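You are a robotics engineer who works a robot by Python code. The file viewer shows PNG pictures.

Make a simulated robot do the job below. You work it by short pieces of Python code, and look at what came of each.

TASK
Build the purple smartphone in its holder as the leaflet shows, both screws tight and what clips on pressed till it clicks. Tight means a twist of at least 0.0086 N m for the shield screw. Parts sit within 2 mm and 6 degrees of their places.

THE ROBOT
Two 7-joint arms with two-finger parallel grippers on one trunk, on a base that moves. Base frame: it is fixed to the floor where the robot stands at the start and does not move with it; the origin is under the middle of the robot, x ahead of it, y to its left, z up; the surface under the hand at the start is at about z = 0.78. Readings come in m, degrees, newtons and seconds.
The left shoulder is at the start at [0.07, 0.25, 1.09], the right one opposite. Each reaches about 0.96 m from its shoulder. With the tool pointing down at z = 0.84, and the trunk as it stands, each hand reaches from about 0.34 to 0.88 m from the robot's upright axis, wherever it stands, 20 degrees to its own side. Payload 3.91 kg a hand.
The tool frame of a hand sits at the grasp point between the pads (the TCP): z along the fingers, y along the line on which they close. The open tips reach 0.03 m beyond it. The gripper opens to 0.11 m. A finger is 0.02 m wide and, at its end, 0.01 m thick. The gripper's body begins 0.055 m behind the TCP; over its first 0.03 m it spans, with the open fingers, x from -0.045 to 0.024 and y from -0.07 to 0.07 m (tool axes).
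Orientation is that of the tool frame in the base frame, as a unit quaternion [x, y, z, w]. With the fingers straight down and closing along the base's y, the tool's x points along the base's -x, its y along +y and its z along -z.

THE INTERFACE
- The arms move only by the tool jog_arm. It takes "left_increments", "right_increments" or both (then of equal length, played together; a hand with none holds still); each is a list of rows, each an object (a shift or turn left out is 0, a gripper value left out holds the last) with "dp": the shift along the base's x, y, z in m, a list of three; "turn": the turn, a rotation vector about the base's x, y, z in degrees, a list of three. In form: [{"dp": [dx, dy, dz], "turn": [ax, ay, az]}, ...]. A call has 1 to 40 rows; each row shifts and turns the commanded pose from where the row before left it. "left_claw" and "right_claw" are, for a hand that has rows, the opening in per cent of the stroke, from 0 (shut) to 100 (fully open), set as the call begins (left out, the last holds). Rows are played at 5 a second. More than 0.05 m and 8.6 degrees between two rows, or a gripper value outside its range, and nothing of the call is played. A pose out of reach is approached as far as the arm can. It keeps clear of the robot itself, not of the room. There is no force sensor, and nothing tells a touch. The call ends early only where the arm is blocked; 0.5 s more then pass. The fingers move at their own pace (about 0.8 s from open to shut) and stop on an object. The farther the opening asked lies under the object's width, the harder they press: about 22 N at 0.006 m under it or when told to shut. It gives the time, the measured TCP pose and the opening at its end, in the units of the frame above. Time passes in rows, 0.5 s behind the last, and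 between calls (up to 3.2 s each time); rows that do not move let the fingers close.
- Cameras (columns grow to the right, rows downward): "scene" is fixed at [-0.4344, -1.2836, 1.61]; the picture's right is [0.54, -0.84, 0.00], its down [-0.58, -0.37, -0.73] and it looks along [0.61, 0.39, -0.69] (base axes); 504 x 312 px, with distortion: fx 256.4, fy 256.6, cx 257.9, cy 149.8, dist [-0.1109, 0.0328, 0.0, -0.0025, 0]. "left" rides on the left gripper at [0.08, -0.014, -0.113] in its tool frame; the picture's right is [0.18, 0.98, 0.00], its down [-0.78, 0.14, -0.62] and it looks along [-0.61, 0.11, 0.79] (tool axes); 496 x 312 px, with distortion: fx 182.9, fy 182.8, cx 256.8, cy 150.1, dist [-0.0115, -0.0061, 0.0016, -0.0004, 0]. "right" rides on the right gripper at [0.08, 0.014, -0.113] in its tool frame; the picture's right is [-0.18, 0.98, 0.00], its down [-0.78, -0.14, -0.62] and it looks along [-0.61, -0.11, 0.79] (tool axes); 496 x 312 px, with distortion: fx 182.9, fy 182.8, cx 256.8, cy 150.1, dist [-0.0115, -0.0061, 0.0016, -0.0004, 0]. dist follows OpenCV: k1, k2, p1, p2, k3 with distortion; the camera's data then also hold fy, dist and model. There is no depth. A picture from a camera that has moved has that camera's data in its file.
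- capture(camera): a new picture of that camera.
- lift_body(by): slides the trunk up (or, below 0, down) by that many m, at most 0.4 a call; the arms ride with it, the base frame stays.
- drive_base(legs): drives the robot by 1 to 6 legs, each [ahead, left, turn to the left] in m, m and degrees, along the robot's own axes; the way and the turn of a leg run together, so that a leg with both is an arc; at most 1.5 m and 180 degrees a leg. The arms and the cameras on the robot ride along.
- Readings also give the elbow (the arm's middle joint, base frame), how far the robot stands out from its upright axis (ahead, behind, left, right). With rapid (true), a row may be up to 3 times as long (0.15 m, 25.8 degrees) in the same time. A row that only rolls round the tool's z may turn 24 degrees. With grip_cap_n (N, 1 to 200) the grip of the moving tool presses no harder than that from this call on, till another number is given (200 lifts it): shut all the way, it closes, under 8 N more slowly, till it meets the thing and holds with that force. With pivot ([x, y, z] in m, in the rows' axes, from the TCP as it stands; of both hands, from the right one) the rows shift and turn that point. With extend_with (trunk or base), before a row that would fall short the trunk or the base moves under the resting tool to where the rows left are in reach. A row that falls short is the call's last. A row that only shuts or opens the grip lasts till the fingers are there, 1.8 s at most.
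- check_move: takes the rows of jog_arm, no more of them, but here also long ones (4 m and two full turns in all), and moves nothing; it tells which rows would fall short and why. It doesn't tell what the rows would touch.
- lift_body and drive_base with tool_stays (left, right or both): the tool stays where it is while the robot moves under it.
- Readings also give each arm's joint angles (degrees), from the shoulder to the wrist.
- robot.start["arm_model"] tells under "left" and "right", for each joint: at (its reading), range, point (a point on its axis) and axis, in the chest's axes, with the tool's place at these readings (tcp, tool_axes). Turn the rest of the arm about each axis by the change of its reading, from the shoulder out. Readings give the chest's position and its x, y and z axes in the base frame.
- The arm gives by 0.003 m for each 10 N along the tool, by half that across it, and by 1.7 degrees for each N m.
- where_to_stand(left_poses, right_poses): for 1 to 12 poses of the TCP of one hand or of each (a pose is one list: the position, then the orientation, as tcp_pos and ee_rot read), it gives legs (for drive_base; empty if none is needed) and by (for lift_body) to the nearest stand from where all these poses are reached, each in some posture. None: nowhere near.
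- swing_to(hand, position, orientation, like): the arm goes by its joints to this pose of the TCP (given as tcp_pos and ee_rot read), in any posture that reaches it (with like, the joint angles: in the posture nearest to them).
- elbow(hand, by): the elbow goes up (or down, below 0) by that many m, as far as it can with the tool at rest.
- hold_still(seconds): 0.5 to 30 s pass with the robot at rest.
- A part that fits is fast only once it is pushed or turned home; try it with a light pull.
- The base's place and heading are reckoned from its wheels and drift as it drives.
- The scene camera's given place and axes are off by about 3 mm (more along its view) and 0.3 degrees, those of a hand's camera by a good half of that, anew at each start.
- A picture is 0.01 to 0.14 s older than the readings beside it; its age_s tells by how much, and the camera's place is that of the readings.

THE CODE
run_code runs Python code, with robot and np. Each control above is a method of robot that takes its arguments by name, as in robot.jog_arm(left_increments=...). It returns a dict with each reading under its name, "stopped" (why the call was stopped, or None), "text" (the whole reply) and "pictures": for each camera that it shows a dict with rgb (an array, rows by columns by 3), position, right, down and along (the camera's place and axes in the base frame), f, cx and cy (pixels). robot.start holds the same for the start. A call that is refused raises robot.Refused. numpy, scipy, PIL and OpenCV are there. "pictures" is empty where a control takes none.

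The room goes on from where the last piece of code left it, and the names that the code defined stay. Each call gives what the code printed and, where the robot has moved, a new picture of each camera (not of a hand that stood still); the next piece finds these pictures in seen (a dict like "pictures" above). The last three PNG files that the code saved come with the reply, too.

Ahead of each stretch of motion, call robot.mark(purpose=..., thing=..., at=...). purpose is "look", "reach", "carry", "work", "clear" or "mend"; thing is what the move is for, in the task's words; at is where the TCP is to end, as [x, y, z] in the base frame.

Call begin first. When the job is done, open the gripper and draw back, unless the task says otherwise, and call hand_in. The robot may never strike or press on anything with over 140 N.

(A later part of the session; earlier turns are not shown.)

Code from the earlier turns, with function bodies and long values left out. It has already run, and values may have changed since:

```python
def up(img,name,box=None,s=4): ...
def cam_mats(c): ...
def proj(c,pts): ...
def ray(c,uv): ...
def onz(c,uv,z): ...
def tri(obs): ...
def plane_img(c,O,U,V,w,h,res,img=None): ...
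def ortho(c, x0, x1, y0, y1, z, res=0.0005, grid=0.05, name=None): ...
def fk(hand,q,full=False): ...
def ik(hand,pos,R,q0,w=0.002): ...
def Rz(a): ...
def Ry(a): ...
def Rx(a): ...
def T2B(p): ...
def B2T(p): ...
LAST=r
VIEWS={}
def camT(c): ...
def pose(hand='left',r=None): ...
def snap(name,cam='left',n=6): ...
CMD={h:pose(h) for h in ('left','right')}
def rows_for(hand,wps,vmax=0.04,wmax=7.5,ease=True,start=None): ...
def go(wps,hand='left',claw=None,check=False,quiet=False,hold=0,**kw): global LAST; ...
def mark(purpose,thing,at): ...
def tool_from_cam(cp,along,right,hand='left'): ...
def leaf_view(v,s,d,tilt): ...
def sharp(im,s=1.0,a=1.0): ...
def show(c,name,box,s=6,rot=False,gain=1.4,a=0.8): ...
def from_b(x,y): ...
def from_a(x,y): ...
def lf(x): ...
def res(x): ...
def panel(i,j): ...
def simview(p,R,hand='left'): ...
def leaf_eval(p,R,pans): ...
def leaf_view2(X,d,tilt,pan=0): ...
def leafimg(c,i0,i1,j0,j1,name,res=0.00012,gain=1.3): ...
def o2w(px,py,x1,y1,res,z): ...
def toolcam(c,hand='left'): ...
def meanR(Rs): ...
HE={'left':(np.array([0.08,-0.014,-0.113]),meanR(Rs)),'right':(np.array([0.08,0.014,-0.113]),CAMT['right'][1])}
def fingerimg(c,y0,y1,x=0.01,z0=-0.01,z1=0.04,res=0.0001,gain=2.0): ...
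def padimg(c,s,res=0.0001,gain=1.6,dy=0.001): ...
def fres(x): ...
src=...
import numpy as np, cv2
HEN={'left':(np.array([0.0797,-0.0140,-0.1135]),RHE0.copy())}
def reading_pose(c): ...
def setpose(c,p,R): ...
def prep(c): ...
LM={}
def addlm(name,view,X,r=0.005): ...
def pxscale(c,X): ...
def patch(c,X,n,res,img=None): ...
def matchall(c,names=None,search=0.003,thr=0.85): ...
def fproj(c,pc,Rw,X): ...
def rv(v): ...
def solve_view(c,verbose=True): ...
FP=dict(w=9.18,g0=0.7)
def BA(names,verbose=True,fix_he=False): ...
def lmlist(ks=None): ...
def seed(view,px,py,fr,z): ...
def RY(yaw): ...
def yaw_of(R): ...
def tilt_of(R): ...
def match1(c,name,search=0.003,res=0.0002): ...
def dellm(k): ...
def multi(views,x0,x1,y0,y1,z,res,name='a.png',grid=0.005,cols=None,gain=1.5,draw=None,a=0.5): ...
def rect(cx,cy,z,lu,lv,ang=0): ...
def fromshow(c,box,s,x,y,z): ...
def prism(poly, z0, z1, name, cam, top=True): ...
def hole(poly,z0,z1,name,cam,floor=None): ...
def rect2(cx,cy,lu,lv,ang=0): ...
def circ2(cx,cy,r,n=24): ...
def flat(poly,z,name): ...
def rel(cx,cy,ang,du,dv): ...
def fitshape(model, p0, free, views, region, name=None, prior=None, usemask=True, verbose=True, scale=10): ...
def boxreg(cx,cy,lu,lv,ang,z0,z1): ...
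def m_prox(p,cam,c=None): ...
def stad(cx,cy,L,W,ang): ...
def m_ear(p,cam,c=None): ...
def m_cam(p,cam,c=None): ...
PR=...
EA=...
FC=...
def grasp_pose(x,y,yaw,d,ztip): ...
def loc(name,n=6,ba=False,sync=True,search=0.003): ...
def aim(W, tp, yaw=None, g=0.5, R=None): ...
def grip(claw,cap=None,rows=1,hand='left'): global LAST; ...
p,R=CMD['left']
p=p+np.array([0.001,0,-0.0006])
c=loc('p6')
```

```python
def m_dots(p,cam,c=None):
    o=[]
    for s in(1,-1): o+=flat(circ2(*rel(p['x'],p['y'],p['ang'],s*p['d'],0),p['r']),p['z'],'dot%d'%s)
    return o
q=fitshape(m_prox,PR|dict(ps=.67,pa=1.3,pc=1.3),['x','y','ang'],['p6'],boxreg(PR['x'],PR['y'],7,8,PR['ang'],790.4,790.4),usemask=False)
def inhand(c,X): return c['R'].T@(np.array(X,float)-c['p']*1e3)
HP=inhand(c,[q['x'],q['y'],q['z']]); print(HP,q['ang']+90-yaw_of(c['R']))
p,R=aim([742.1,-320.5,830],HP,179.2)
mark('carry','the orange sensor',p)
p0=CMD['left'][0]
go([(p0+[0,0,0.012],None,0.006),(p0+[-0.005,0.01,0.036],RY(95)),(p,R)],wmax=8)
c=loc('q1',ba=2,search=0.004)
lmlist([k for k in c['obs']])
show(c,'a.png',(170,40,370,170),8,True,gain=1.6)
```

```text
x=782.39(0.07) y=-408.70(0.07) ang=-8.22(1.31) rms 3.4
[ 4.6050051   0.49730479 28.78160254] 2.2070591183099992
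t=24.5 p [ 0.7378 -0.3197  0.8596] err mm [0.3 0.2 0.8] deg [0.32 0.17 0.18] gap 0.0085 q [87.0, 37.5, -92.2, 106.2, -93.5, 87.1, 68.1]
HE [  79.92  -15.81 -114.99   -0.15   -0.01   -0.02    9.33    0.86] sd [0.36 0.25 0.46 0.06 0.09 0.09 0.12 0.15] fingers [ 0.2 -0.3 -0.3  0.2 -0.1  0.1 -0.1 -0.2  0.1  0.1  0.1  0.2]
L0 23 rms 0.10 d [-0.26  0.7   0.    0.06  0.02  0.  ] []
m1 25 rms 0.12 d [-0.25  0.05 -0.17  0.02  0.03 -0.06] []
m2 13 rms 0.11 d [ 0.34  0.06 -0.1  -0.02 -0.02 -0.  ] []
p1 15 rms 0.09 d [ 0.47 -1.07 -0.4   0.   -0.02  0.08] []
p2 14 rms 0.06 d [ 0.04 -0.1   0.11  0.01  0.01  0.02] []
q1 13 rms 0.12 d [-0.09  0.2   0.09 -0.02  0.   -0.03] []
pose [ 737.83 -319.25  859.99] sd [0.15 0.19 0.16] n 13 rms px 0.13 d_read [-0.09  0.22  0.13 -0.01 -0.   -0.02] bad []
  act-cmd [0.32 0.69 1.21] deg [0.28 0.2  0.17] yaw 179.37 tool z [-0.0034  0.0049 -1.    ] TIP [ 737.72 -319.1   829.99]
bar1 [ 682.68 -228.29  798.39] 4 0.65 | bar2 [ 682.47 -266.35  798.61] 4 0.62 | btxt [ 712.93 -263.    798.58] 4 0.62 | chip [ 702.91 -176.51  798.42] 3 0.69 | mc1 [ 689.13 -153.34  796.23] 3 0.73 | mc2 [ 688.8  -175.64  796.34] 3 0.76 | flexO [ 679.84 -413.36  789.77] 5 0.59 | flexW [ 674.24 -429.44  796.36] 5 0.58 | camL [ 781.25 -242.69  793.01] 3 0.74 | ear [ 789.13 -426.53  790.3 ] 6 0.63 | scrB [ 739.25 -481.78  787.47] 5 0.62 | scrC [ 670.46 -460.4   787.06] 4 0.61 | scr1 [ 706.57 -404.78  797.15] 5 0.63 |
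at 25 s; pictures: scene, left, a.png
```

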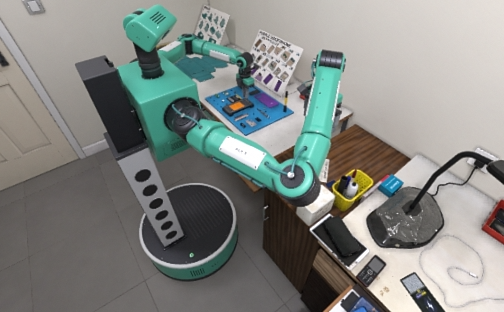

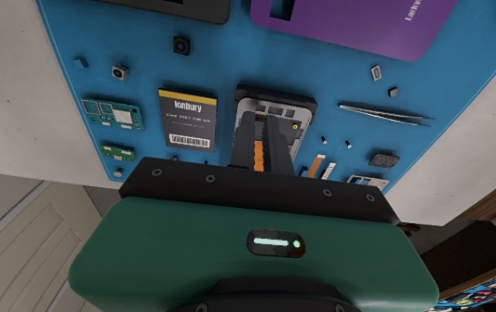

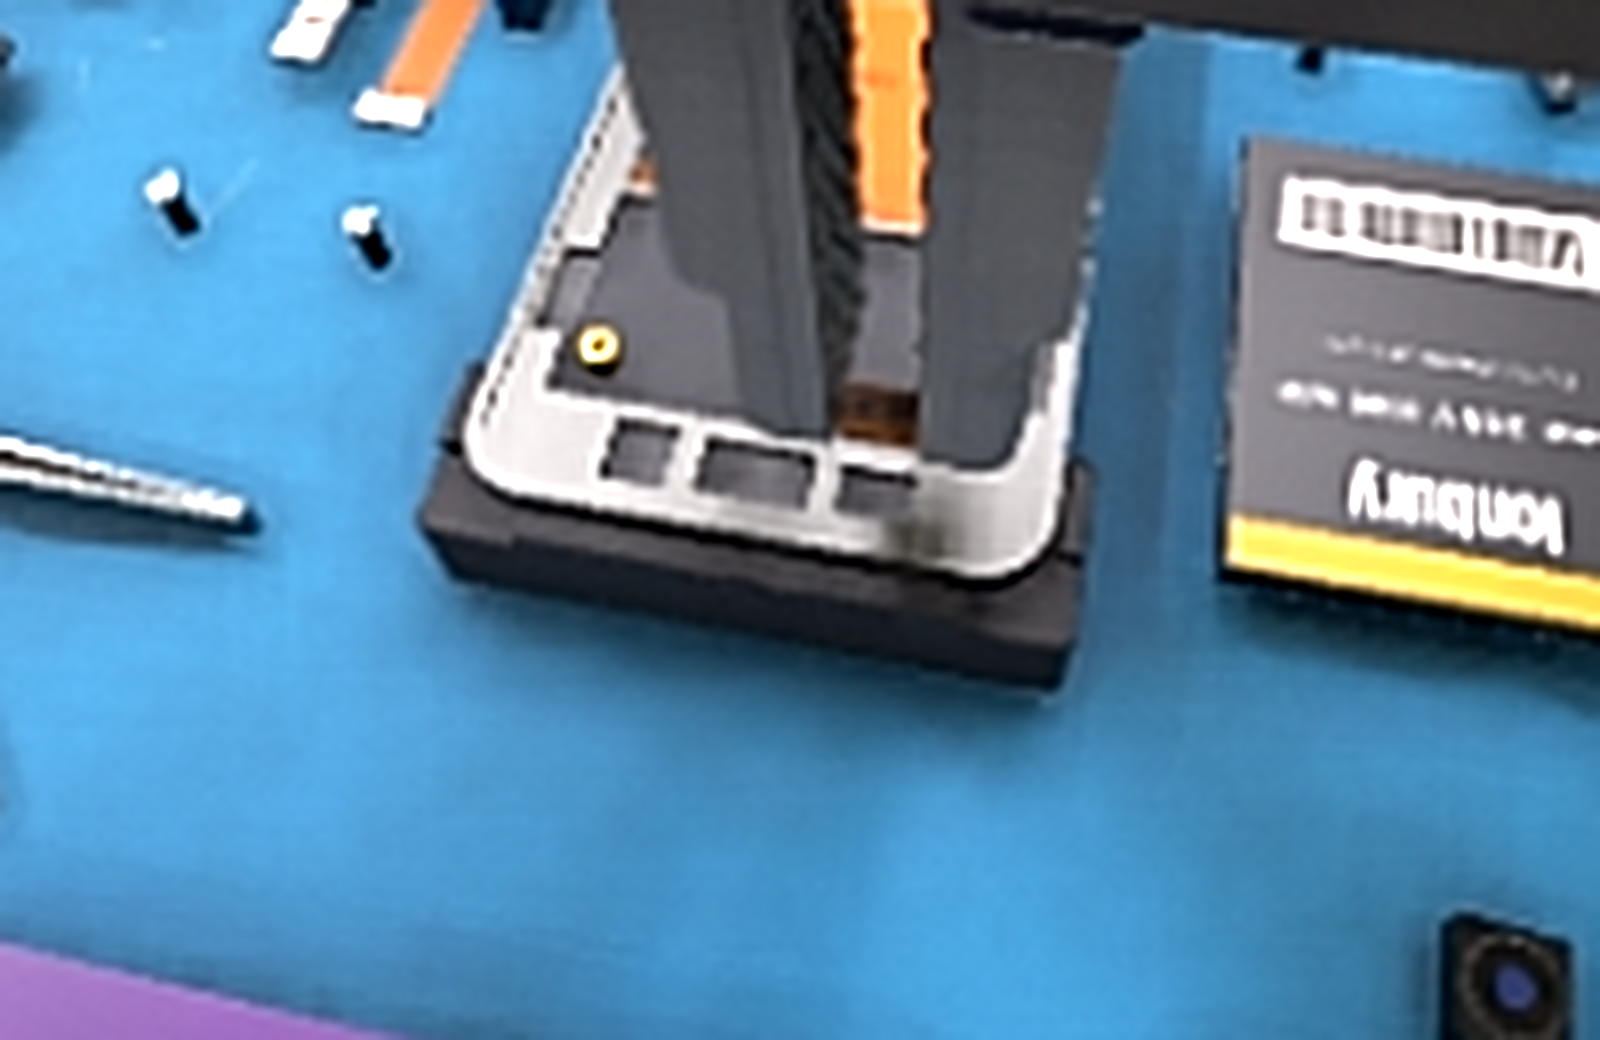

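```python
src4=r'''
def fingers(c,p={}):
    o=[]; g=c['gap']*500+p.get('g0',FP['g0']); w=FP['w']; T=lambda P:np.array(P,float)@c['R'].T+c['p']*1e3; yc=p.get('yc',0)
    cy=HE[c['cam']][0][1]*1e3
    for s in (1,-1):
        y=s*g+yc
        if (cy-y)*s<0: o.append((T([[w,y,0],[w,y,30],[-w,y,30],[-w,y,0]]),'pad%d'%s,None))
    front=[(T([[w,s*g+yc,0],[w,s*g+yc,30],[w,s*(g+9.5)+yc,30],[w,s*(g+9.5)+yc,0]]),'fin%d'%s,None) for s in(1,-1)]
    return o,front
def withfingers(model):
    def m(p,cam,c):
        a,b=fingers(c,p); return a+model(p,cam,c)+b
    return m
'''
exec(src4)
def m_pock(p,cam,c=None):
    o=[]
    for i,k in enumerate('abc'):
        o+=hole(rect2(p['x'+k],p['y'+k],p['W'+k],p['L'+k],p['ang']),p['z']-p['h'],p['z'],k,cam)
    return o
PK0=dict(xa=742.1,ya=-320.5,Wa=6.4,La=9.3,xb=741.9,yb=-335.3,Wb=7.5,Lb=14,xc=741.7,yc=-350.5,Wc=8.8,Lc=8.8,ang=-0.8,z=808.2,h=2.6)
PK=fitshape(m_pock,PK0,list(PK0),['m2','q1'],boxreg(742,-335.5,11,44,-0.8,808,808),'a.png',prior=dict(h=0.3))
for v in ['p6','q1']:
    c=VIEWS[v]; X=c['p']*1e3+c['R']@np.array([5,0,28.78]); a=yaw_of(c['R'])-90
    q=fitshape(withfingers(m_prox),PR|dict(x=X[0],y=X[1],z=X[2],ang=a,ps=.67,pa=1.3,pc=1.3,g0=.8,yc=0),['x','y','ang','g0','yc'],[v],boxreg(X[0],X[1],14,7,a,X[2]-2,X[2]),'b.png' if v=='p6' else 'c.png',usemask=False,scale=16)
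    print(inhand(c,[q['x'],q['y'],q['z']]),q['ang']-a)
```

```text
xa=741.95(0.05) ya=-320.49(0.09) Wa=6.21(0.11) La=9.36(0.21) xb=741.66(0.05) yb=-335.57(0.06) Wb=7.51(0.11) Lb=14.19(0.10) xc=741.29(0.05) yc=-350.55(0.04) Wc=8.45(0.08) Lc=8.39(0.08) ang=-1.52(0.34) z=808.30(0.09) h=2.46(0.33) rms 4.7
x=782.39(0.05) y=-408.66(0.05) ang=-10.29(0.82) g0=0.56(0.06) yc=0.59(0.06) rms 2.4
[ 4.57035592  0.50967517 28.77849313] 0.13579547779955625
x=742.19(0.05) y=-319.79(0.09) ang=88.97(0.63) g0=0.53(0.04) yc=0.33(0.07) rms 2.9
[ 4.47068311  0.62868891 28.77880974] -0.4062330147247053
at 25 s; pictures: a.png, b.png, c.png
```

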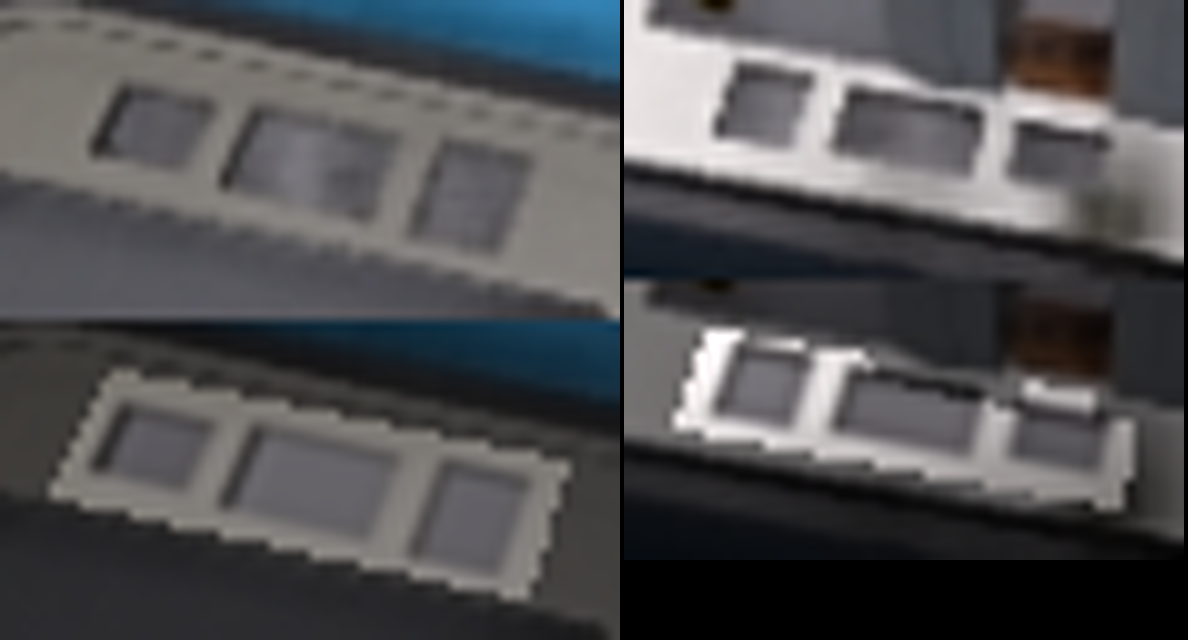

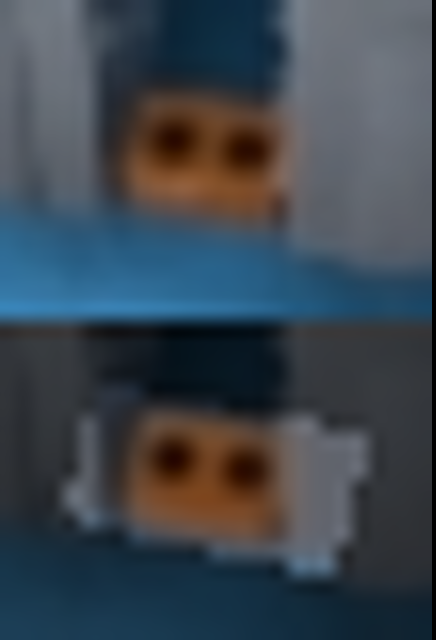

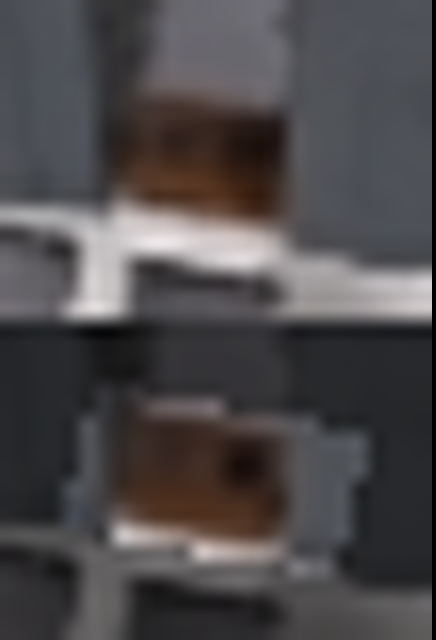

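```python
src=src.replace("out.append(((X-X0)/10).ravel())","out.append(((X-X0)/XS).ravel())").replace("    he0=np.r_[","    XS=np.array([[10,10,LM[k].get('zs',10)] for k in ks])\n    he0=np.r_[")
i0=src.index('def BA('); exec(src[i0:])
def addfix(name,view,X,r,zs=0.4):
    dellm(name); addlm(name,view,np.array(X,float)*1e-3,r*1e-3); LM[name]['zs']=zs; LM[name]['sig']=0
def m_boss(p,cam,c=None):
    return prism(circ2(p['x'],p['y'],p['r']),p['z']-p['h'],p['z'],'b',cam)+flat(circ2(p['x'],p['y'],p['r1']),p['z'],'h')
B2_=fitshape(m_boss,dict(x=728.9,y=-358.9,z=809.6,h=4,r=2.3,r1=1),['x','y','z','h','r','r1'],['m1','m2','q1','p1'],boxreg(728.9,-358.9,7,7,0,807,810),'b.png')
B1_=fitshape(m_boss,dict(x=710.6,y=-310.1,z=809.6,h=4,r=2.3,r1=1),['x','y','z','h','r','r1'],['m1','m2'],boxreg(710.6,-310.3,6,6,0,808,810),'c.png')
addfix('boss2q','q1',[B2_['x'],B2_['y'],B2_['z']],2.8)
addfix('pcq','q1',[741.3,-352,808.3],5.5)
addfix('ionq','q1',[725.5,-258,798.6],7); addfix('ionq2','q1',[725.5,-238,798.6],7)
addfix('cornq','q1',[747,-368,809.5],5)
PHA=-1.26
HP=np.array([4.5,0.55,28.78])
p,R=aim([PK['xa'],PK['ya'],813.2],HP,180+PHA)
mark('carry','the orange sensor',p)
go([(p,R)],vmax=0.006)
c=loc('q2')
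def where(c,tp): return c['p']*1e3+c['R']@np.array(tp,float)
print(where(c,HP).round(2))
show(c,'a.png',(200,80,320,150),12,True,gain=1.6)
```

```text
x=728.72(0.02) y=-359.37(0.02) z=810.52(0.05) h=5.34(0.42) r=2.06(0.06) r1=1.17(0.12) rms 3.1
x=710.48(0.02) y=-311.06(0.05) z=810.81(0.10) h=4.34(0.41) r=2.15(0.05) r1=1.00(0.10) rms 2.3
t=25.6 p [ 0.7367 -0.3209  0.8402] err mm [-0.8 -1.  -1.8] deg [-0.12 -0.21  0.1 ] gap 0.0085 q [86.9, 37.4, -94.2, 106.0, -94.3, 84.8, 67.9]
pose [ 738.68 -319.27  841.73] sd [0.12 0.12 0.16] n 15 rms px 0.33 d_read [ 1.54  0.37  1.   -0.03  0.04 -0.  ] bad [('boss2', [-0.9, -1.3])]
  act-cmd [ 1.17  0.66 -0.26] deg [-0.08 -0.14  0.13] yaw 179.19 tool z [ 0.0007  0.001  -1.    ] TIP [ 738.7  -319.24  811.73]
[ 743.19 -319.85  812.95]
at 26 s; pictures: scene, left, b.png, c.png, a.png
```

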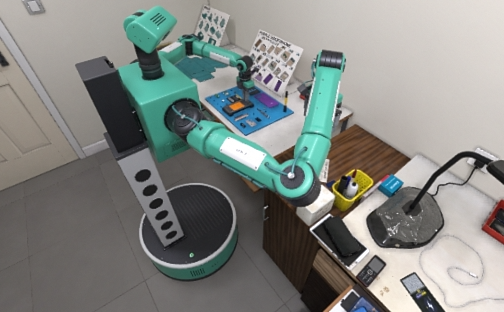

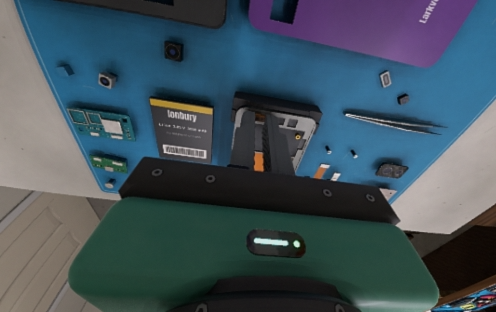

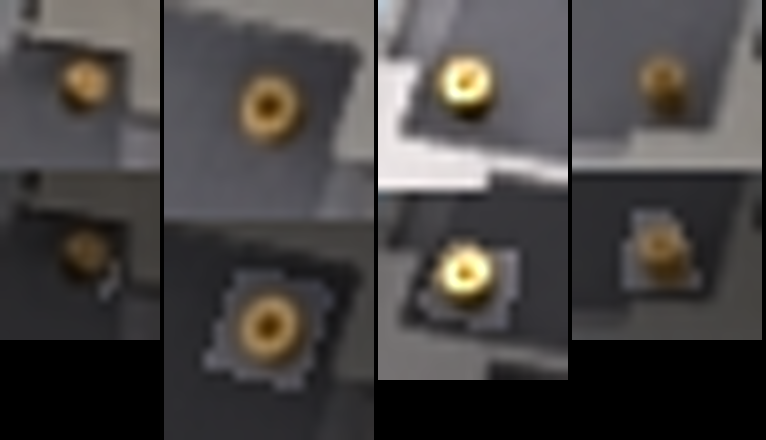

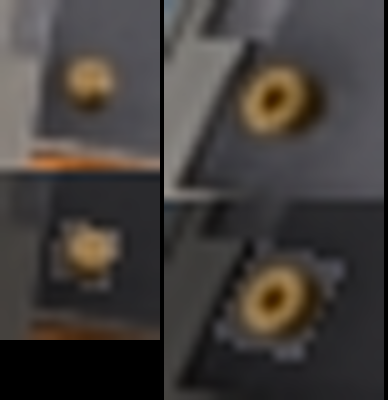

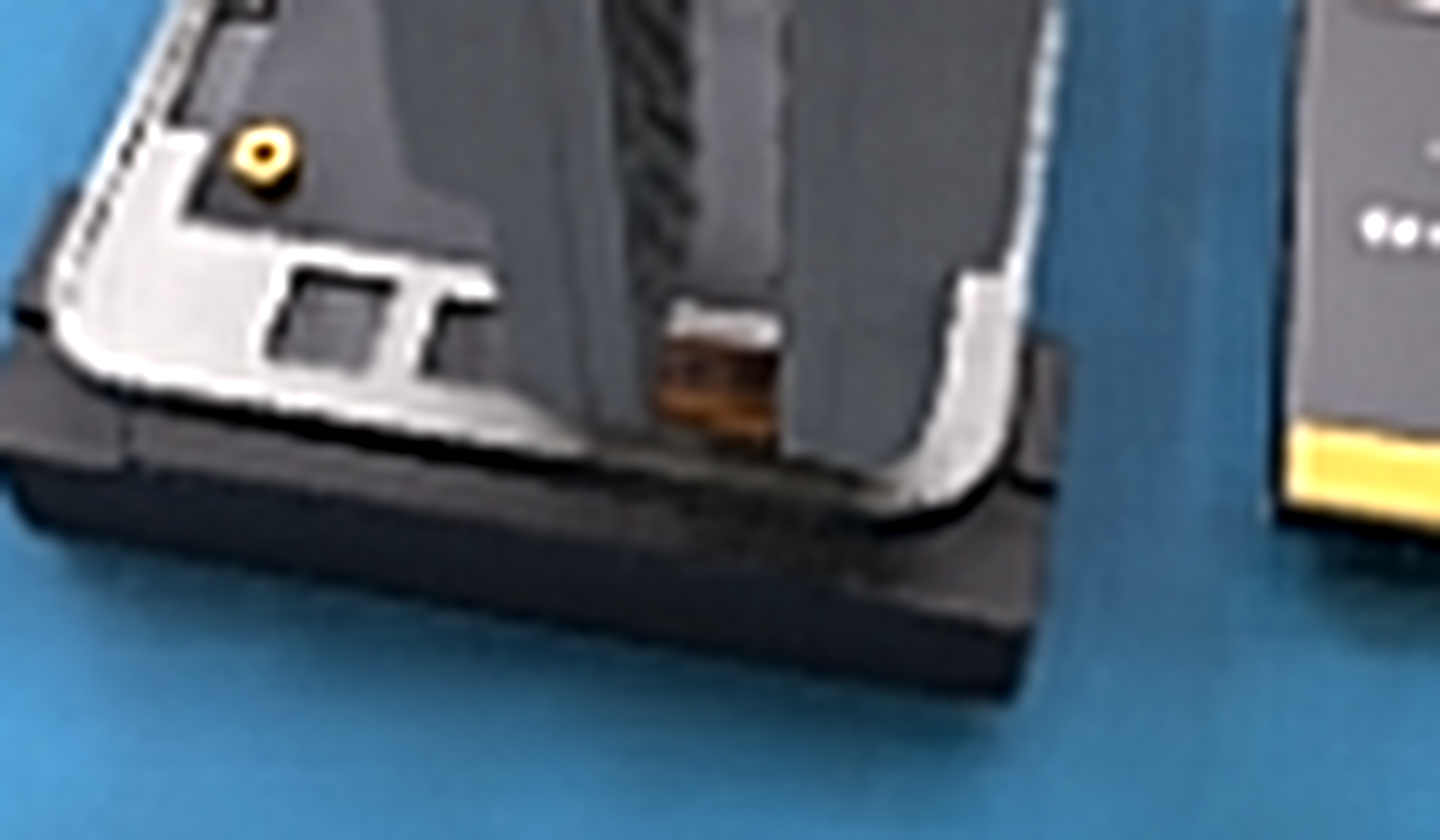

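```python
dellm('boss1'); dellm('boss2')
addfix('boss2','m2',[B2_['x'],B2_['y'],B2_['z']],2.5); addfix('boss1','m2',[B1_['x'],B1_['y'],B1_['z']],2.5)
solve_view(c); CMD['left']=(c['p'].copy(),c['R'].copy()); print(where(c,HP).round(2))
p,R=aim([PK['xa'],PK['ya'],812.3],HP,180+PHA)
go([(p,R)],vmax=0.006)
c=loc('q3'); print(where(c,HP).round(2))
```

```text
pose [ 738.68 -319.27  841.73] sd [0.12 0.12 0.16] n 14 rms px 0.17 d_read [ 1.54  0.37  1.   -0.03  0.04 -0.  ] bad []
[ 743.19 -319.86  812.96]
t=26.1 p [ 0.7364 -0.3196  0.8392] err mm [-1.   0.3 -1.9] deg [ 0.2   0.06 -0.28] gap 0.0085 q [86.7, 37.4, -94.3, 106.1, -94.4, 84.8, 67.6]
pose [ 737.55 -319.67  839.95] sd [0.11 0.12 0.14] n 17 rms px 0.23 d_read [ 0.82 -0.    0.81 -0.02 -0.   -0.  ] bad [('btxt', [1.0, 0.1])]
  act-cmd [ 0.1   0.2  -1.13] deg [ 0.11  0.03 -0.23] yaw 178.73 tool z [-0.0001  0.0024 -1.    ] TIP [ 737.55 -319.6   809.95]
[ 742.03 -320.25  811.16]
at 26 s; pictures: scene
```

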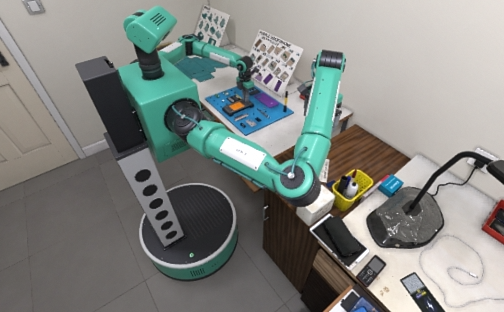

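```python
p,R=aim([PK['xa'],PK['ya'],810.6],HP,180+PHA,g=0)
go([(p,R)])
c=loc('q4'); print(where(c,HP).round(2))
def inh_fit(c,model,P,HP,a0,lu,lv,name=None,free=('x','y','ang'),dz=2):
    X=where(c,HP); a=yaw_of(c['R'])+a0
    q=fitshape(withfingers(model),P|dict(x=X[0],y=X[1],z=X[2],ang=a,ps=.67,pa=1.3,pc=1.3,g0=.55,yc=0.4),list(free)+['g0','yc'],[c],boxreg(X[0],X[1],lu,lv,a,X[2]-dz,X[2]),name,usemask=False,scale=16)
    h=inhand(c,[q['x'],q['y'],q['z']]); print('  in hand',h.round(2),'dang %.2f'%(q['ang']-a)); return h,q['ang']-a
inh_fit(c,m_prox,PR,HP,-90,14,7,'b.png')
show(c,'a.png',(200,80,320,150),12,True,gain=1.8)
```

```text
t=26.6 p [ 0.7356 -0.3201  0.8395] err mm [-1.8 -0.2  0.1] deg [ 0.09  0.03 -0.05] gap 0.0085 q [86.7, 37.5, -94.3, 106.3, -94.4, 84.8, 67.7]
pose [ 736.84 -319.26  840.1 ] sd [0.11 0.12 0.15] n 15 rms px 0.16 d_read [ 1.05  0.12  0.03 -0.03 -0.01  0.  ] bad []
  act-cmd [-0.62  0.64  0.72] deg [-0.02  0.04 -0.04] yaw 178.69 tool z [-0.0008  0.0021 -1.    ] TIP [ 736.82 -319.2   810.1 ]
[ 741.3  -319.85  811.32]
x=741.83(0.07) y=-319.89(0.10) ang=91.11(1.75) g0=0.50(0.10) yc=0.17(0.10) rms 3.2
  in hand [ 5.03  0.58 28.78] dang 2.42
at 27 s; pictures: scene, b.png, a.png
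```

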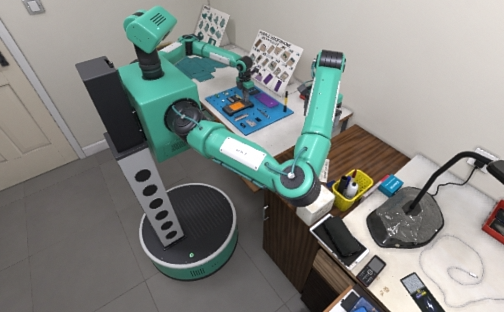

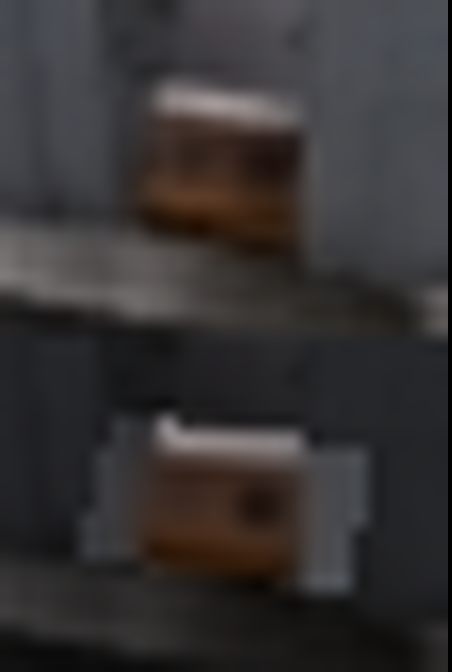

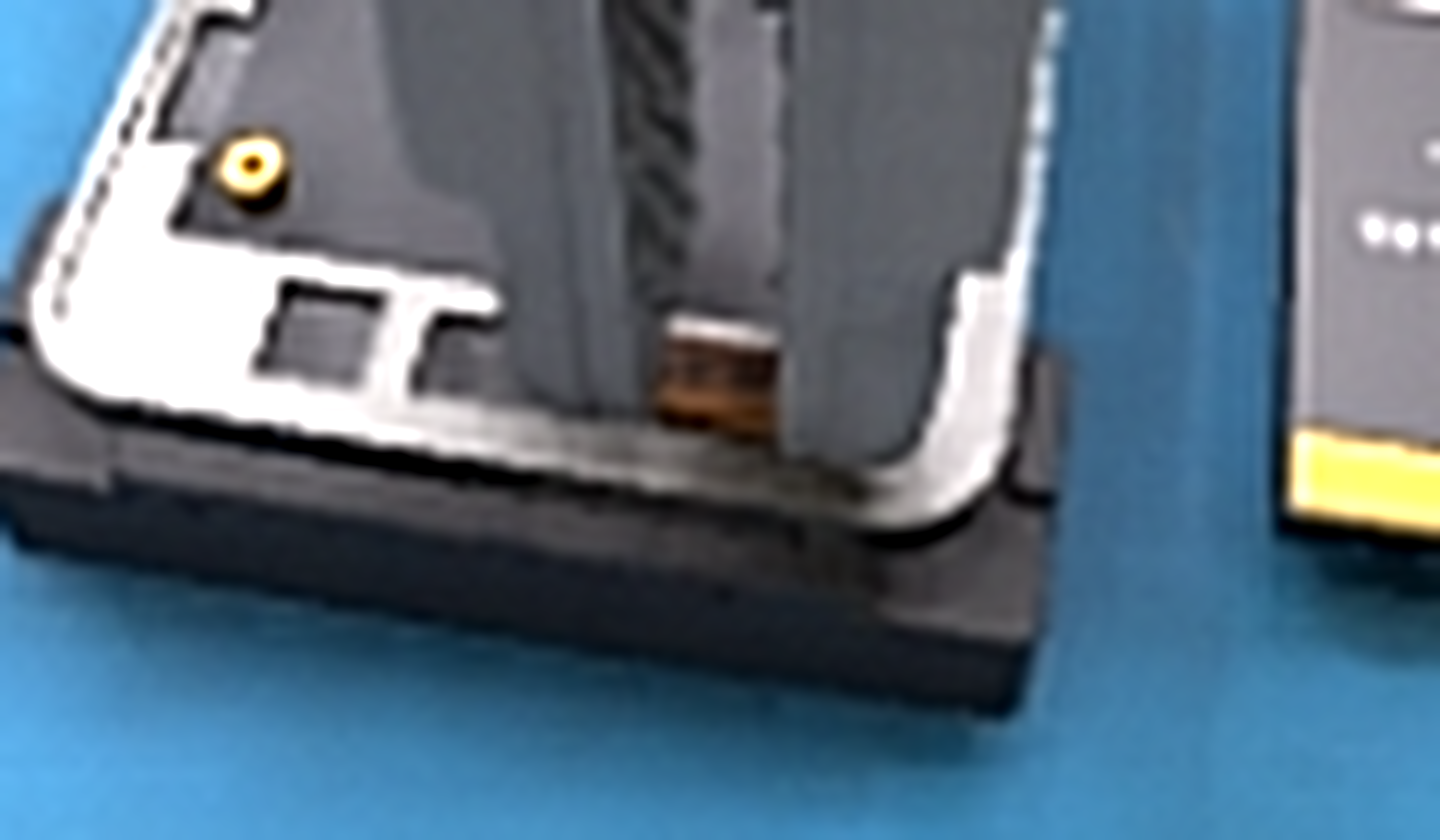

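```python
c=loc('q4b',sync=True); print(where(c,HP).round(2))
for i in range(3):
    x=robot.capture(camera='left')['pictures']['left']; print(x['position'],x['age_s'])
print(T2B(VIEWS['q4']['raw']['position']))
for n in ['q2','q3','q4','q4b']:
    v=VIEWS[n]; K,d,Rc,pc=cam_mats(v['raw']); print(n,((pc-v['R']@HEN['left'][0]-v['p'])*1e3).round(2),((v['tcp']-v['p'])*1e3).round(2))
for n in ['m1','m2','p1','p2','p3','p4','p5','p6','q1']:
    v=VIEWS[n]; K,d,Rc,pc=cam_mats(v['raw']); print(n,((pc-v['R']@HEN['left'][0]-v['p'])*1e3).round(2),((v['tcp']-v['p'])*1e3).round(2))
```

```text
pose [ 736.84 -319.27  840.09] sd [0.11 0.12 0.14] n 15 rms px 0.15 d_read [ 1.05  0.12  0.02 -0.03 -0.01 -0.  ] bad []
  act-cmd [-0.01 -0.   -0.01] deg [ 0.  0. -0.] yaw 178.69 tool z [-0.0008  0.0022 -1.    ] TIP [ 736.81 -319.2   810.09]
[ 741.3  -319.86  811.31]
[ 0.6619 -0.5674  0.9541] 0.047
[ 0.6619 -0.5674  0.9541] 0.047
[ 0.6619 -0.5674  0.9541] 0.047
[ 0.6619 -0.5674  0.9541]
q2 [-1.15  0.83 -0.4 ] [-2.   -1.62 -1.53]
q3 [-0.5  -0.1  -0.86] [-1.13  0.07 -0.75]
q4 [-0.89  0.53  0.54] [-1.2  -0.84 -0.6 ]
q4b [-0.89  0.55  0.55] [-1.19 -0.83 -0.59]
m1 [ 0.7   0.18 -0.09] [-0.25 -0.33  0.41]
m2 [ 0.42 -0.48  0.25] [-1.07  0.32 -0.03]
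p1 [-1.02  1.6   0.48] [0.   0.54 0.32]
p2 [ 0.09  0.5  -0.36] [-0.21 -0.28  0.15]
p3 [ 0.76 -0.14  0.84] [-0.37 -0.26 -0.16]
p4 [0.72 0.42 0.74] [-0.3   0.18  0.04]
p5 [ 0.48  0.88 -0.1 ] [ 0.36  0.54 -0.85]
p6 [-0.1  -0.02  1.04] [-0.95  0.31 -0.38]
q1 [0.16 0.03 0.13] [ 0.02 -0.47 -0.39]
at 27 s; pictures: none, as the robot has not moved
```

```python
def m_pc(p,cam,c=None): return hole(rect2(p['xc'],p['yc'],p['Wc'],p['Lc'],p['ang']),p['z']-p['h'],p['z'],'c',cam)
for v in ['m2','q1','q2','q3','q4']: fitshape(m_pc,PK|dict(ang=PHA),['xc','yc'],[v],boxreg(741.3,-350.5,11,12,0,808.3,808.3))
HP=np.array([4.9,0.55,28.78])
p,R=aim([PK['xa'],PK['ya'],810.5],HP,180+PHA,g=0)
go([(p,R)],hold=1)
c=loc('q5'); print(where(c,HP).round(2))
inh_fit(c,m_prox,PR,HP,-90,14,7,'b.png')
```

```text
xc=741.33(0.03) yc=-350.53(0.03) rms 1.5
xc=741.33(0.06) yc=-350.54(0.06) rms 4.6
xc=741.32(0.05) yc=-350.61(0.05) rms 4.4
xc=741.37(0.04) yc=-350.67(0.04) rms 4.2
xc=741.31(0.04) yc=-350.57(0.04) rms 3.9
t=27.4 p [ 0.7347 -0.3197  0.838 ] err mm [-2.3  0.2 -1.3] deg [ 0.1  -0.01 -0.  ] gap 0.0085 q [86.7, 37.3, -94.3, 106.3, -94.5, 84.8, 67.8]
pose [ 736.68 -319.96  839.59] sd [0.1  0.11 0.13] n 16 rms px 0.16 d_read [ 1.92 -0.06  0.28 -0.01  0.   -0.01] bad []
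  act-cmd [-0.4  -0.07  0.3 ] deg [ 0.01 -0.    0.04] yaw 178.73 tool z [-0.0008  0.0025 -1.    ] TIP [ 736.66 -319.89  809.59]
[ 741.55 -320.55  810.8 ]
x=741.64(0.07) y=-320.59(0.10) ang=89.06(0.88) g0=0.57(0.07) yc=0.29(0.08) rms 2.9
  in hand [ 4.99  0.59 28.78] dang 0.34
at 27 s; pictures: scene, b.png
```

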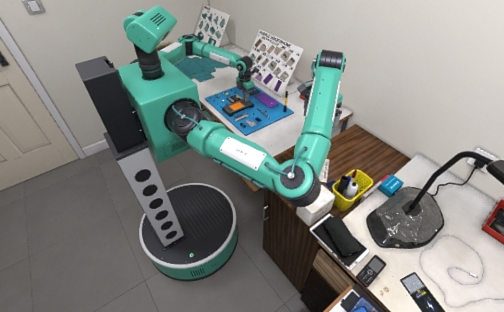

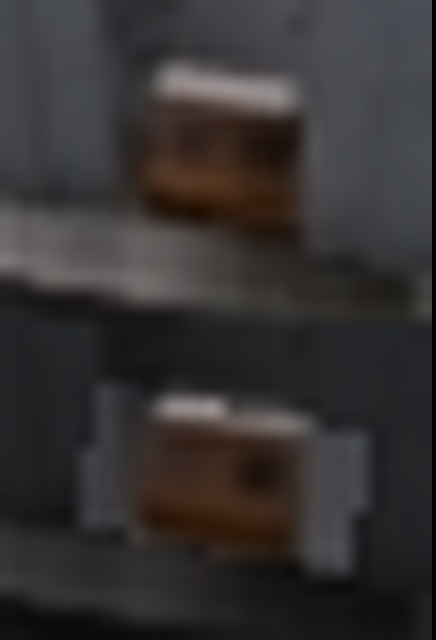

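```python
p,R=CMD['left']
mark('clear','the orange sensor',p+[0,0,0.02])
grip(11.5)
go([(p+[0,0,0.004],None,0.004),(p+[0,0,0.022],None,0.01)])
c=loc('q6',ba=1)
q=fitshape(m_prox,PR|dict(x=742,y=-320.5,z=809.2,h=0.9,ang=90+PHA,ps=.67,pa=1.3,pc=1.3),['x','y','ang'],['q6'],boxreg(742,-320.5,10,7,90,809,809.2),'b.png')
show(c,'a.png',(200,70,320,140),12,True,gain=1.8)
```

```text
t=28.0 gap 0.0119 None
t=29.0 p [ 0.736  -0.3226  0.8603] err mm [-0.7 -2.7 -1.3] deg [ 0.07  0.11 -0.04] gap 0.0126 q [88.3, 37.3, -93.0, 106.6, -92.6, 86.6, 67.9]
pose [ 736.41 -321.86  861.44] sd [0.12 0.13 0.14] n 18 rms px 0.11 d_read [ 0.84  0.41  0.68 -0.06 -0.    0.01] bad []
  act-cmd [-0.27 -1.9  -0.15] deg [0.03 0.08 0.02] yaw 178.74 tool z [-0.0022  0.003  -1.    ] TIP [ 736.35 -321.77  831.44]
x=741.78(0.11) y=-320.69(0.12) ang=86.89(1.80) rms 6.0
at 29 s; pictures: scene, left, b.png, a.png
```

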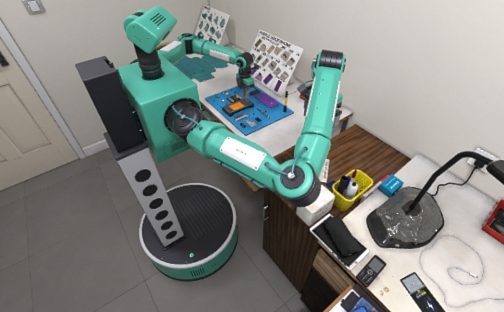

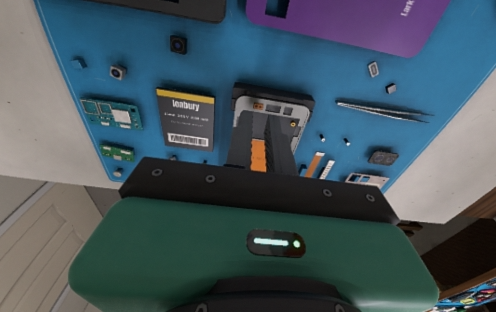

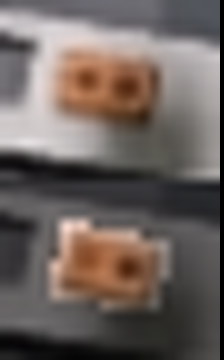

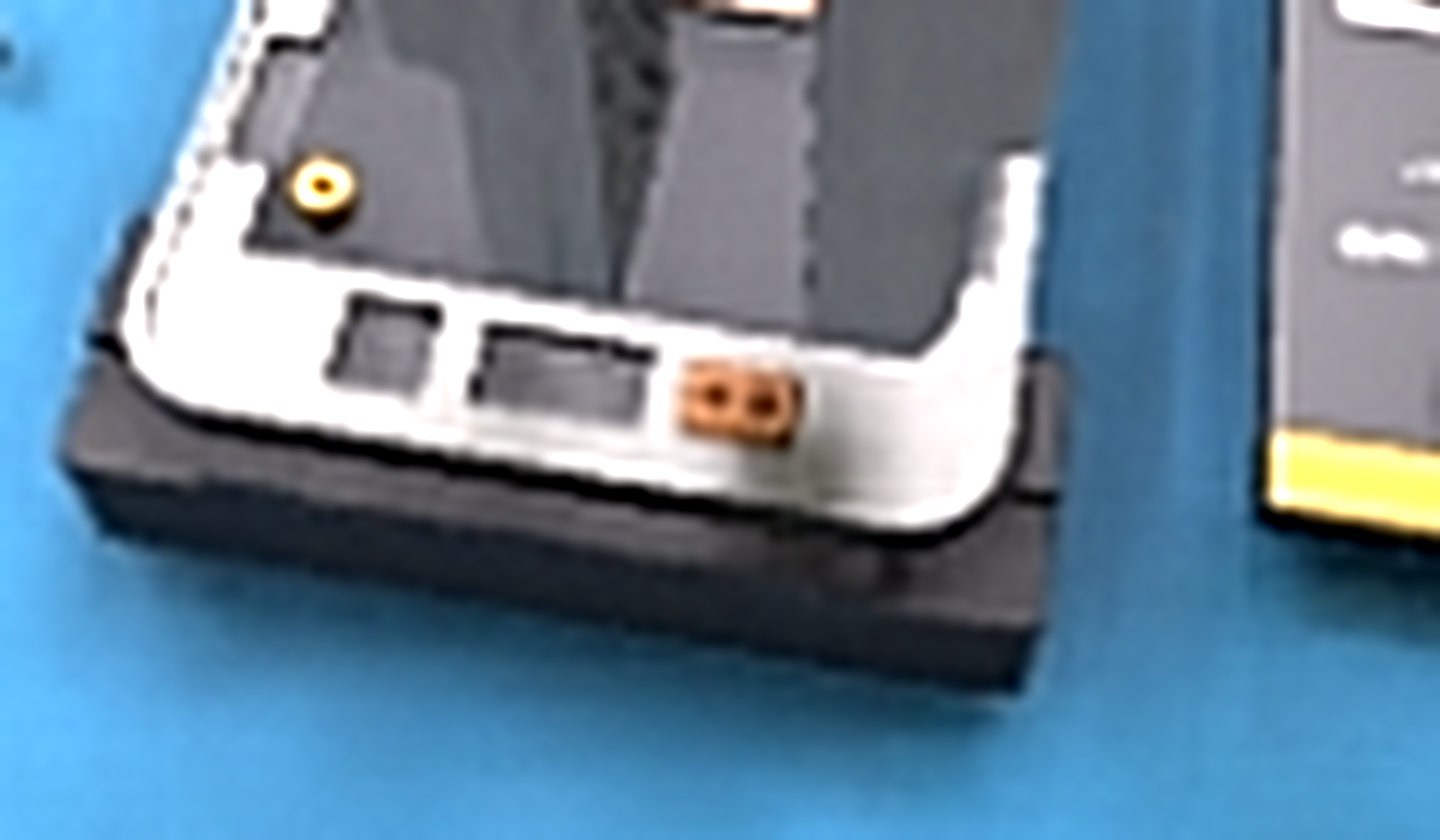

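```python
addfix('proxq','q6',[741.78,-320.69,809.2],3.5)
yw=90+EA['ang']
p,R=aim([EA['x'],EA['y'],806],[9,0,30],yw)
mark('reach','the earpiece',p)
go([(p+[0,0.01,0.016],R),(p,None,0.01)],claw=15.5,wmax=8)
c=loc('e1',ba=1)
EA=fitshape(m_ear,EA,['x','y','z','ang'],['m2','p1','p2','e1'],boxreg(789.1,-426.5,17,10,43,787,791))
FC=fitshape(m_cam,FC|dict(h=3.3),['x','y','z','L','ang'],['m2','p1','p2','e1'],boxreg(774.9,-454.5,13,13,42,787,792))
print(inhand(c,[EA['x'],EA['y'],EA['z']]))
show(c,'a.png',(180,40,340,150),9,True,gain=1.6)
```

```text
t=31.0 p [ 0.7816 -0.4207  0.8328] err mm [-1.4 -0.8 -3.2] deg [-0.06  0.25  0.2 ] gap 0.0172 q [86.5, 21.7, -94.4, 91.0, -93.2, 84.2, 22.6]
pose [ 782.33 -419.96  834.52] sd [0.16 0.18 0.4 ] n 2 rms px 0.08 d_read [ 0.93 -0.14  0.73 -0.01  0.02 -0.04] bad []
  act-cmd [-0.73 -0.05 -1.48] deg [-0.07  0.33  0.14] yaw 133.20 tool z [-0.0058 -0.0013 -1.    ] TIP [ 782.15 -420.    804.52]
x=788.89(0.02) y=-426.47(0.02) z=790.59(0.05) ang=43.16(0.22) rms 3.9
x=774.72(0.02) y=-454.48(0.03) z=790.95(0.07) L=8.19(0.05) ang=41.01(0.31) rms 3.9
[ 9.37796038 -0.55121229 43.8993711 ]
at 31 s; pictures: scene, left, a.png
```

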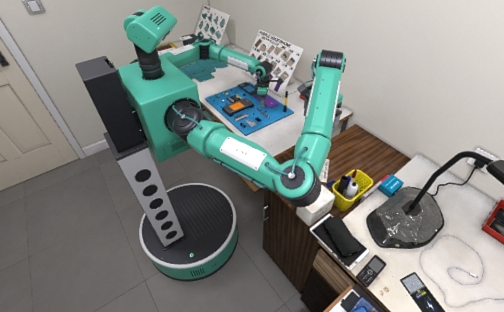

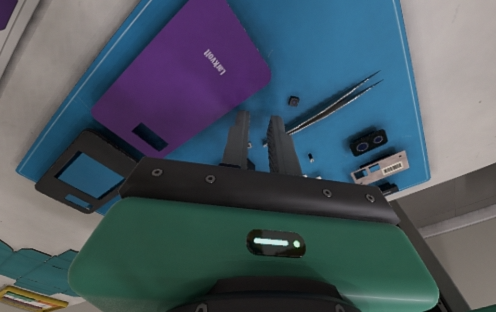

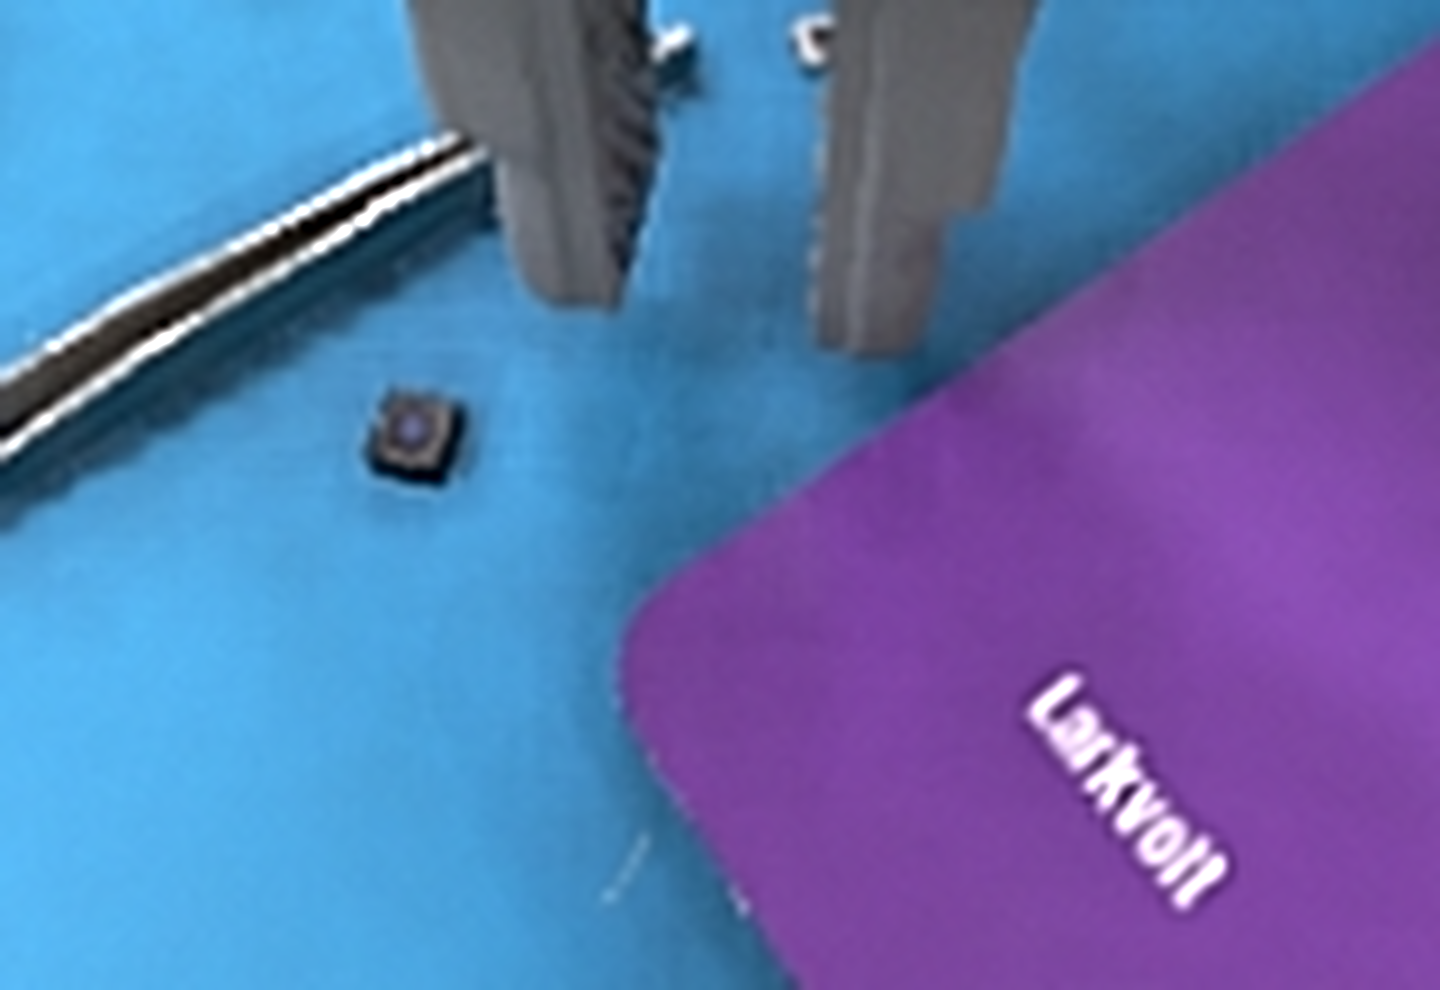

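```python
for k in ['ear','fcam','scr1','scr2','flexO','logo','scrA']: print(k,proj(c,LM[k]['X']).round(1),k in c['obs'])
print([ (n,'ear' in VIEWS[n]['obs']) for n in ['p3','p6','q1','q2','q5','q6']])
multi(['m2','p6','q1','q6','e1'],0.74,0.82,-0.48,-0.39,0.79,0.00018,cols=3,grid=0.01)
S2=snap('S2','scene'); show(S2,'b.png',(230,70,310,135),14,False,gain=1.1)
```

```text
ear [259.2 106. ] False
fcam [293.3 101.2] False
scr1 [285.8 171.7] False
scr2 [311.2 159.4] False
flexO [301.9 176.7] False
logo [215.   62.5] True
scrA [268.1  51.7] False
[('p3', True), ('p6', True), ('q1', True), ('q2', True), ('q5', True), ('q6', True)]
at 31 s; pictures: a.png, b.png
```

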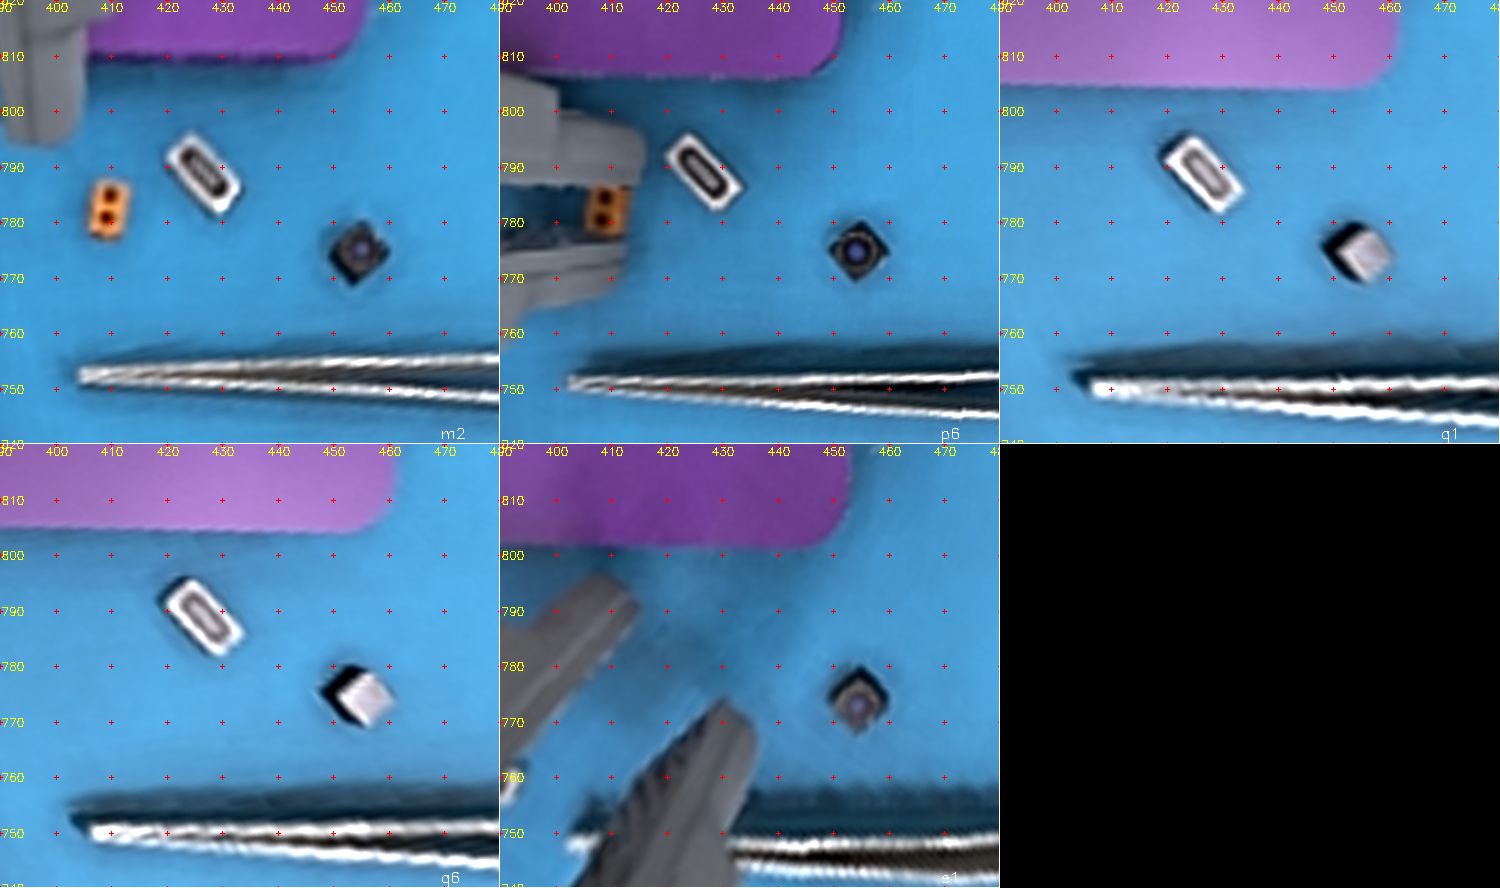

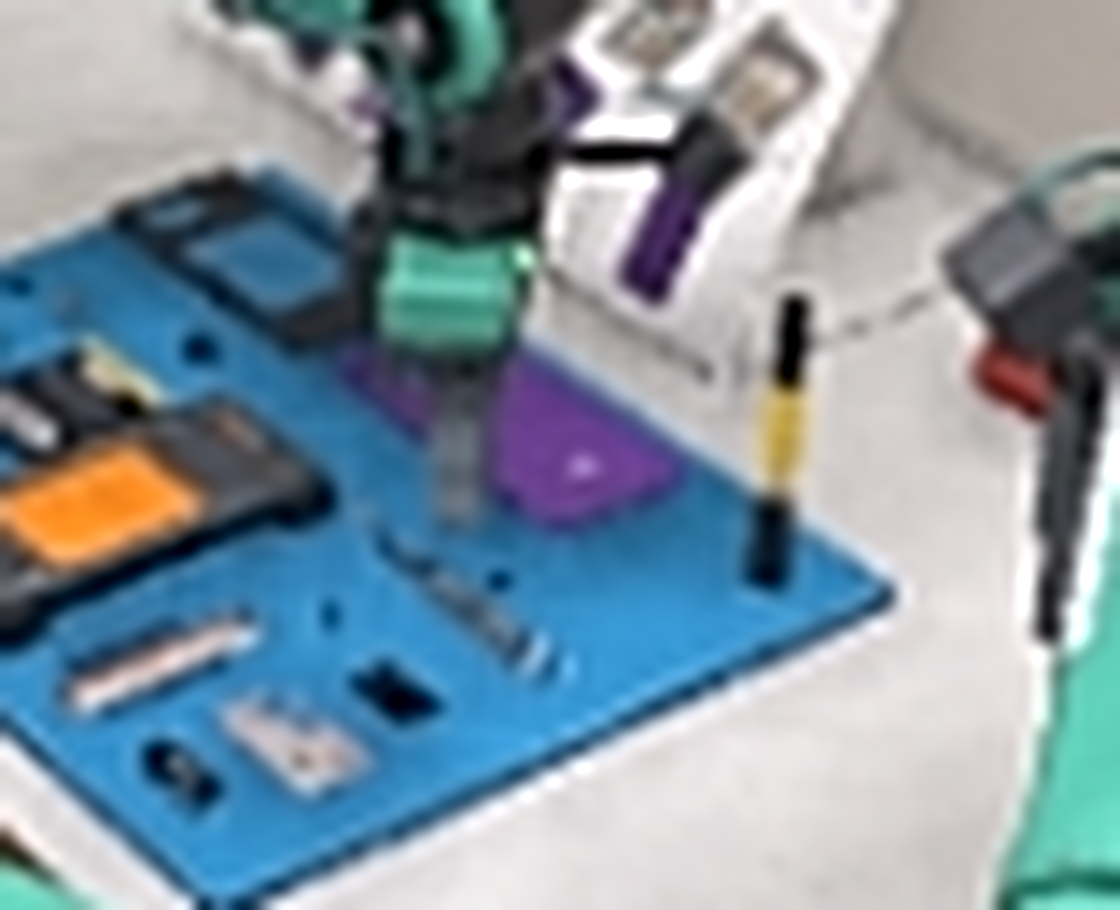

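```python
LM['ear']['on']=False
show(c,'a.png',(230,125,290,165),20,True,gain=1.6)
multi(['q6','e1'],0.73,0.79,-0.42,-0.36,0.79,0.0001,name='b.png',grid=0.01)
```

```text
at 31 s; pictures: a.png, b.png
```

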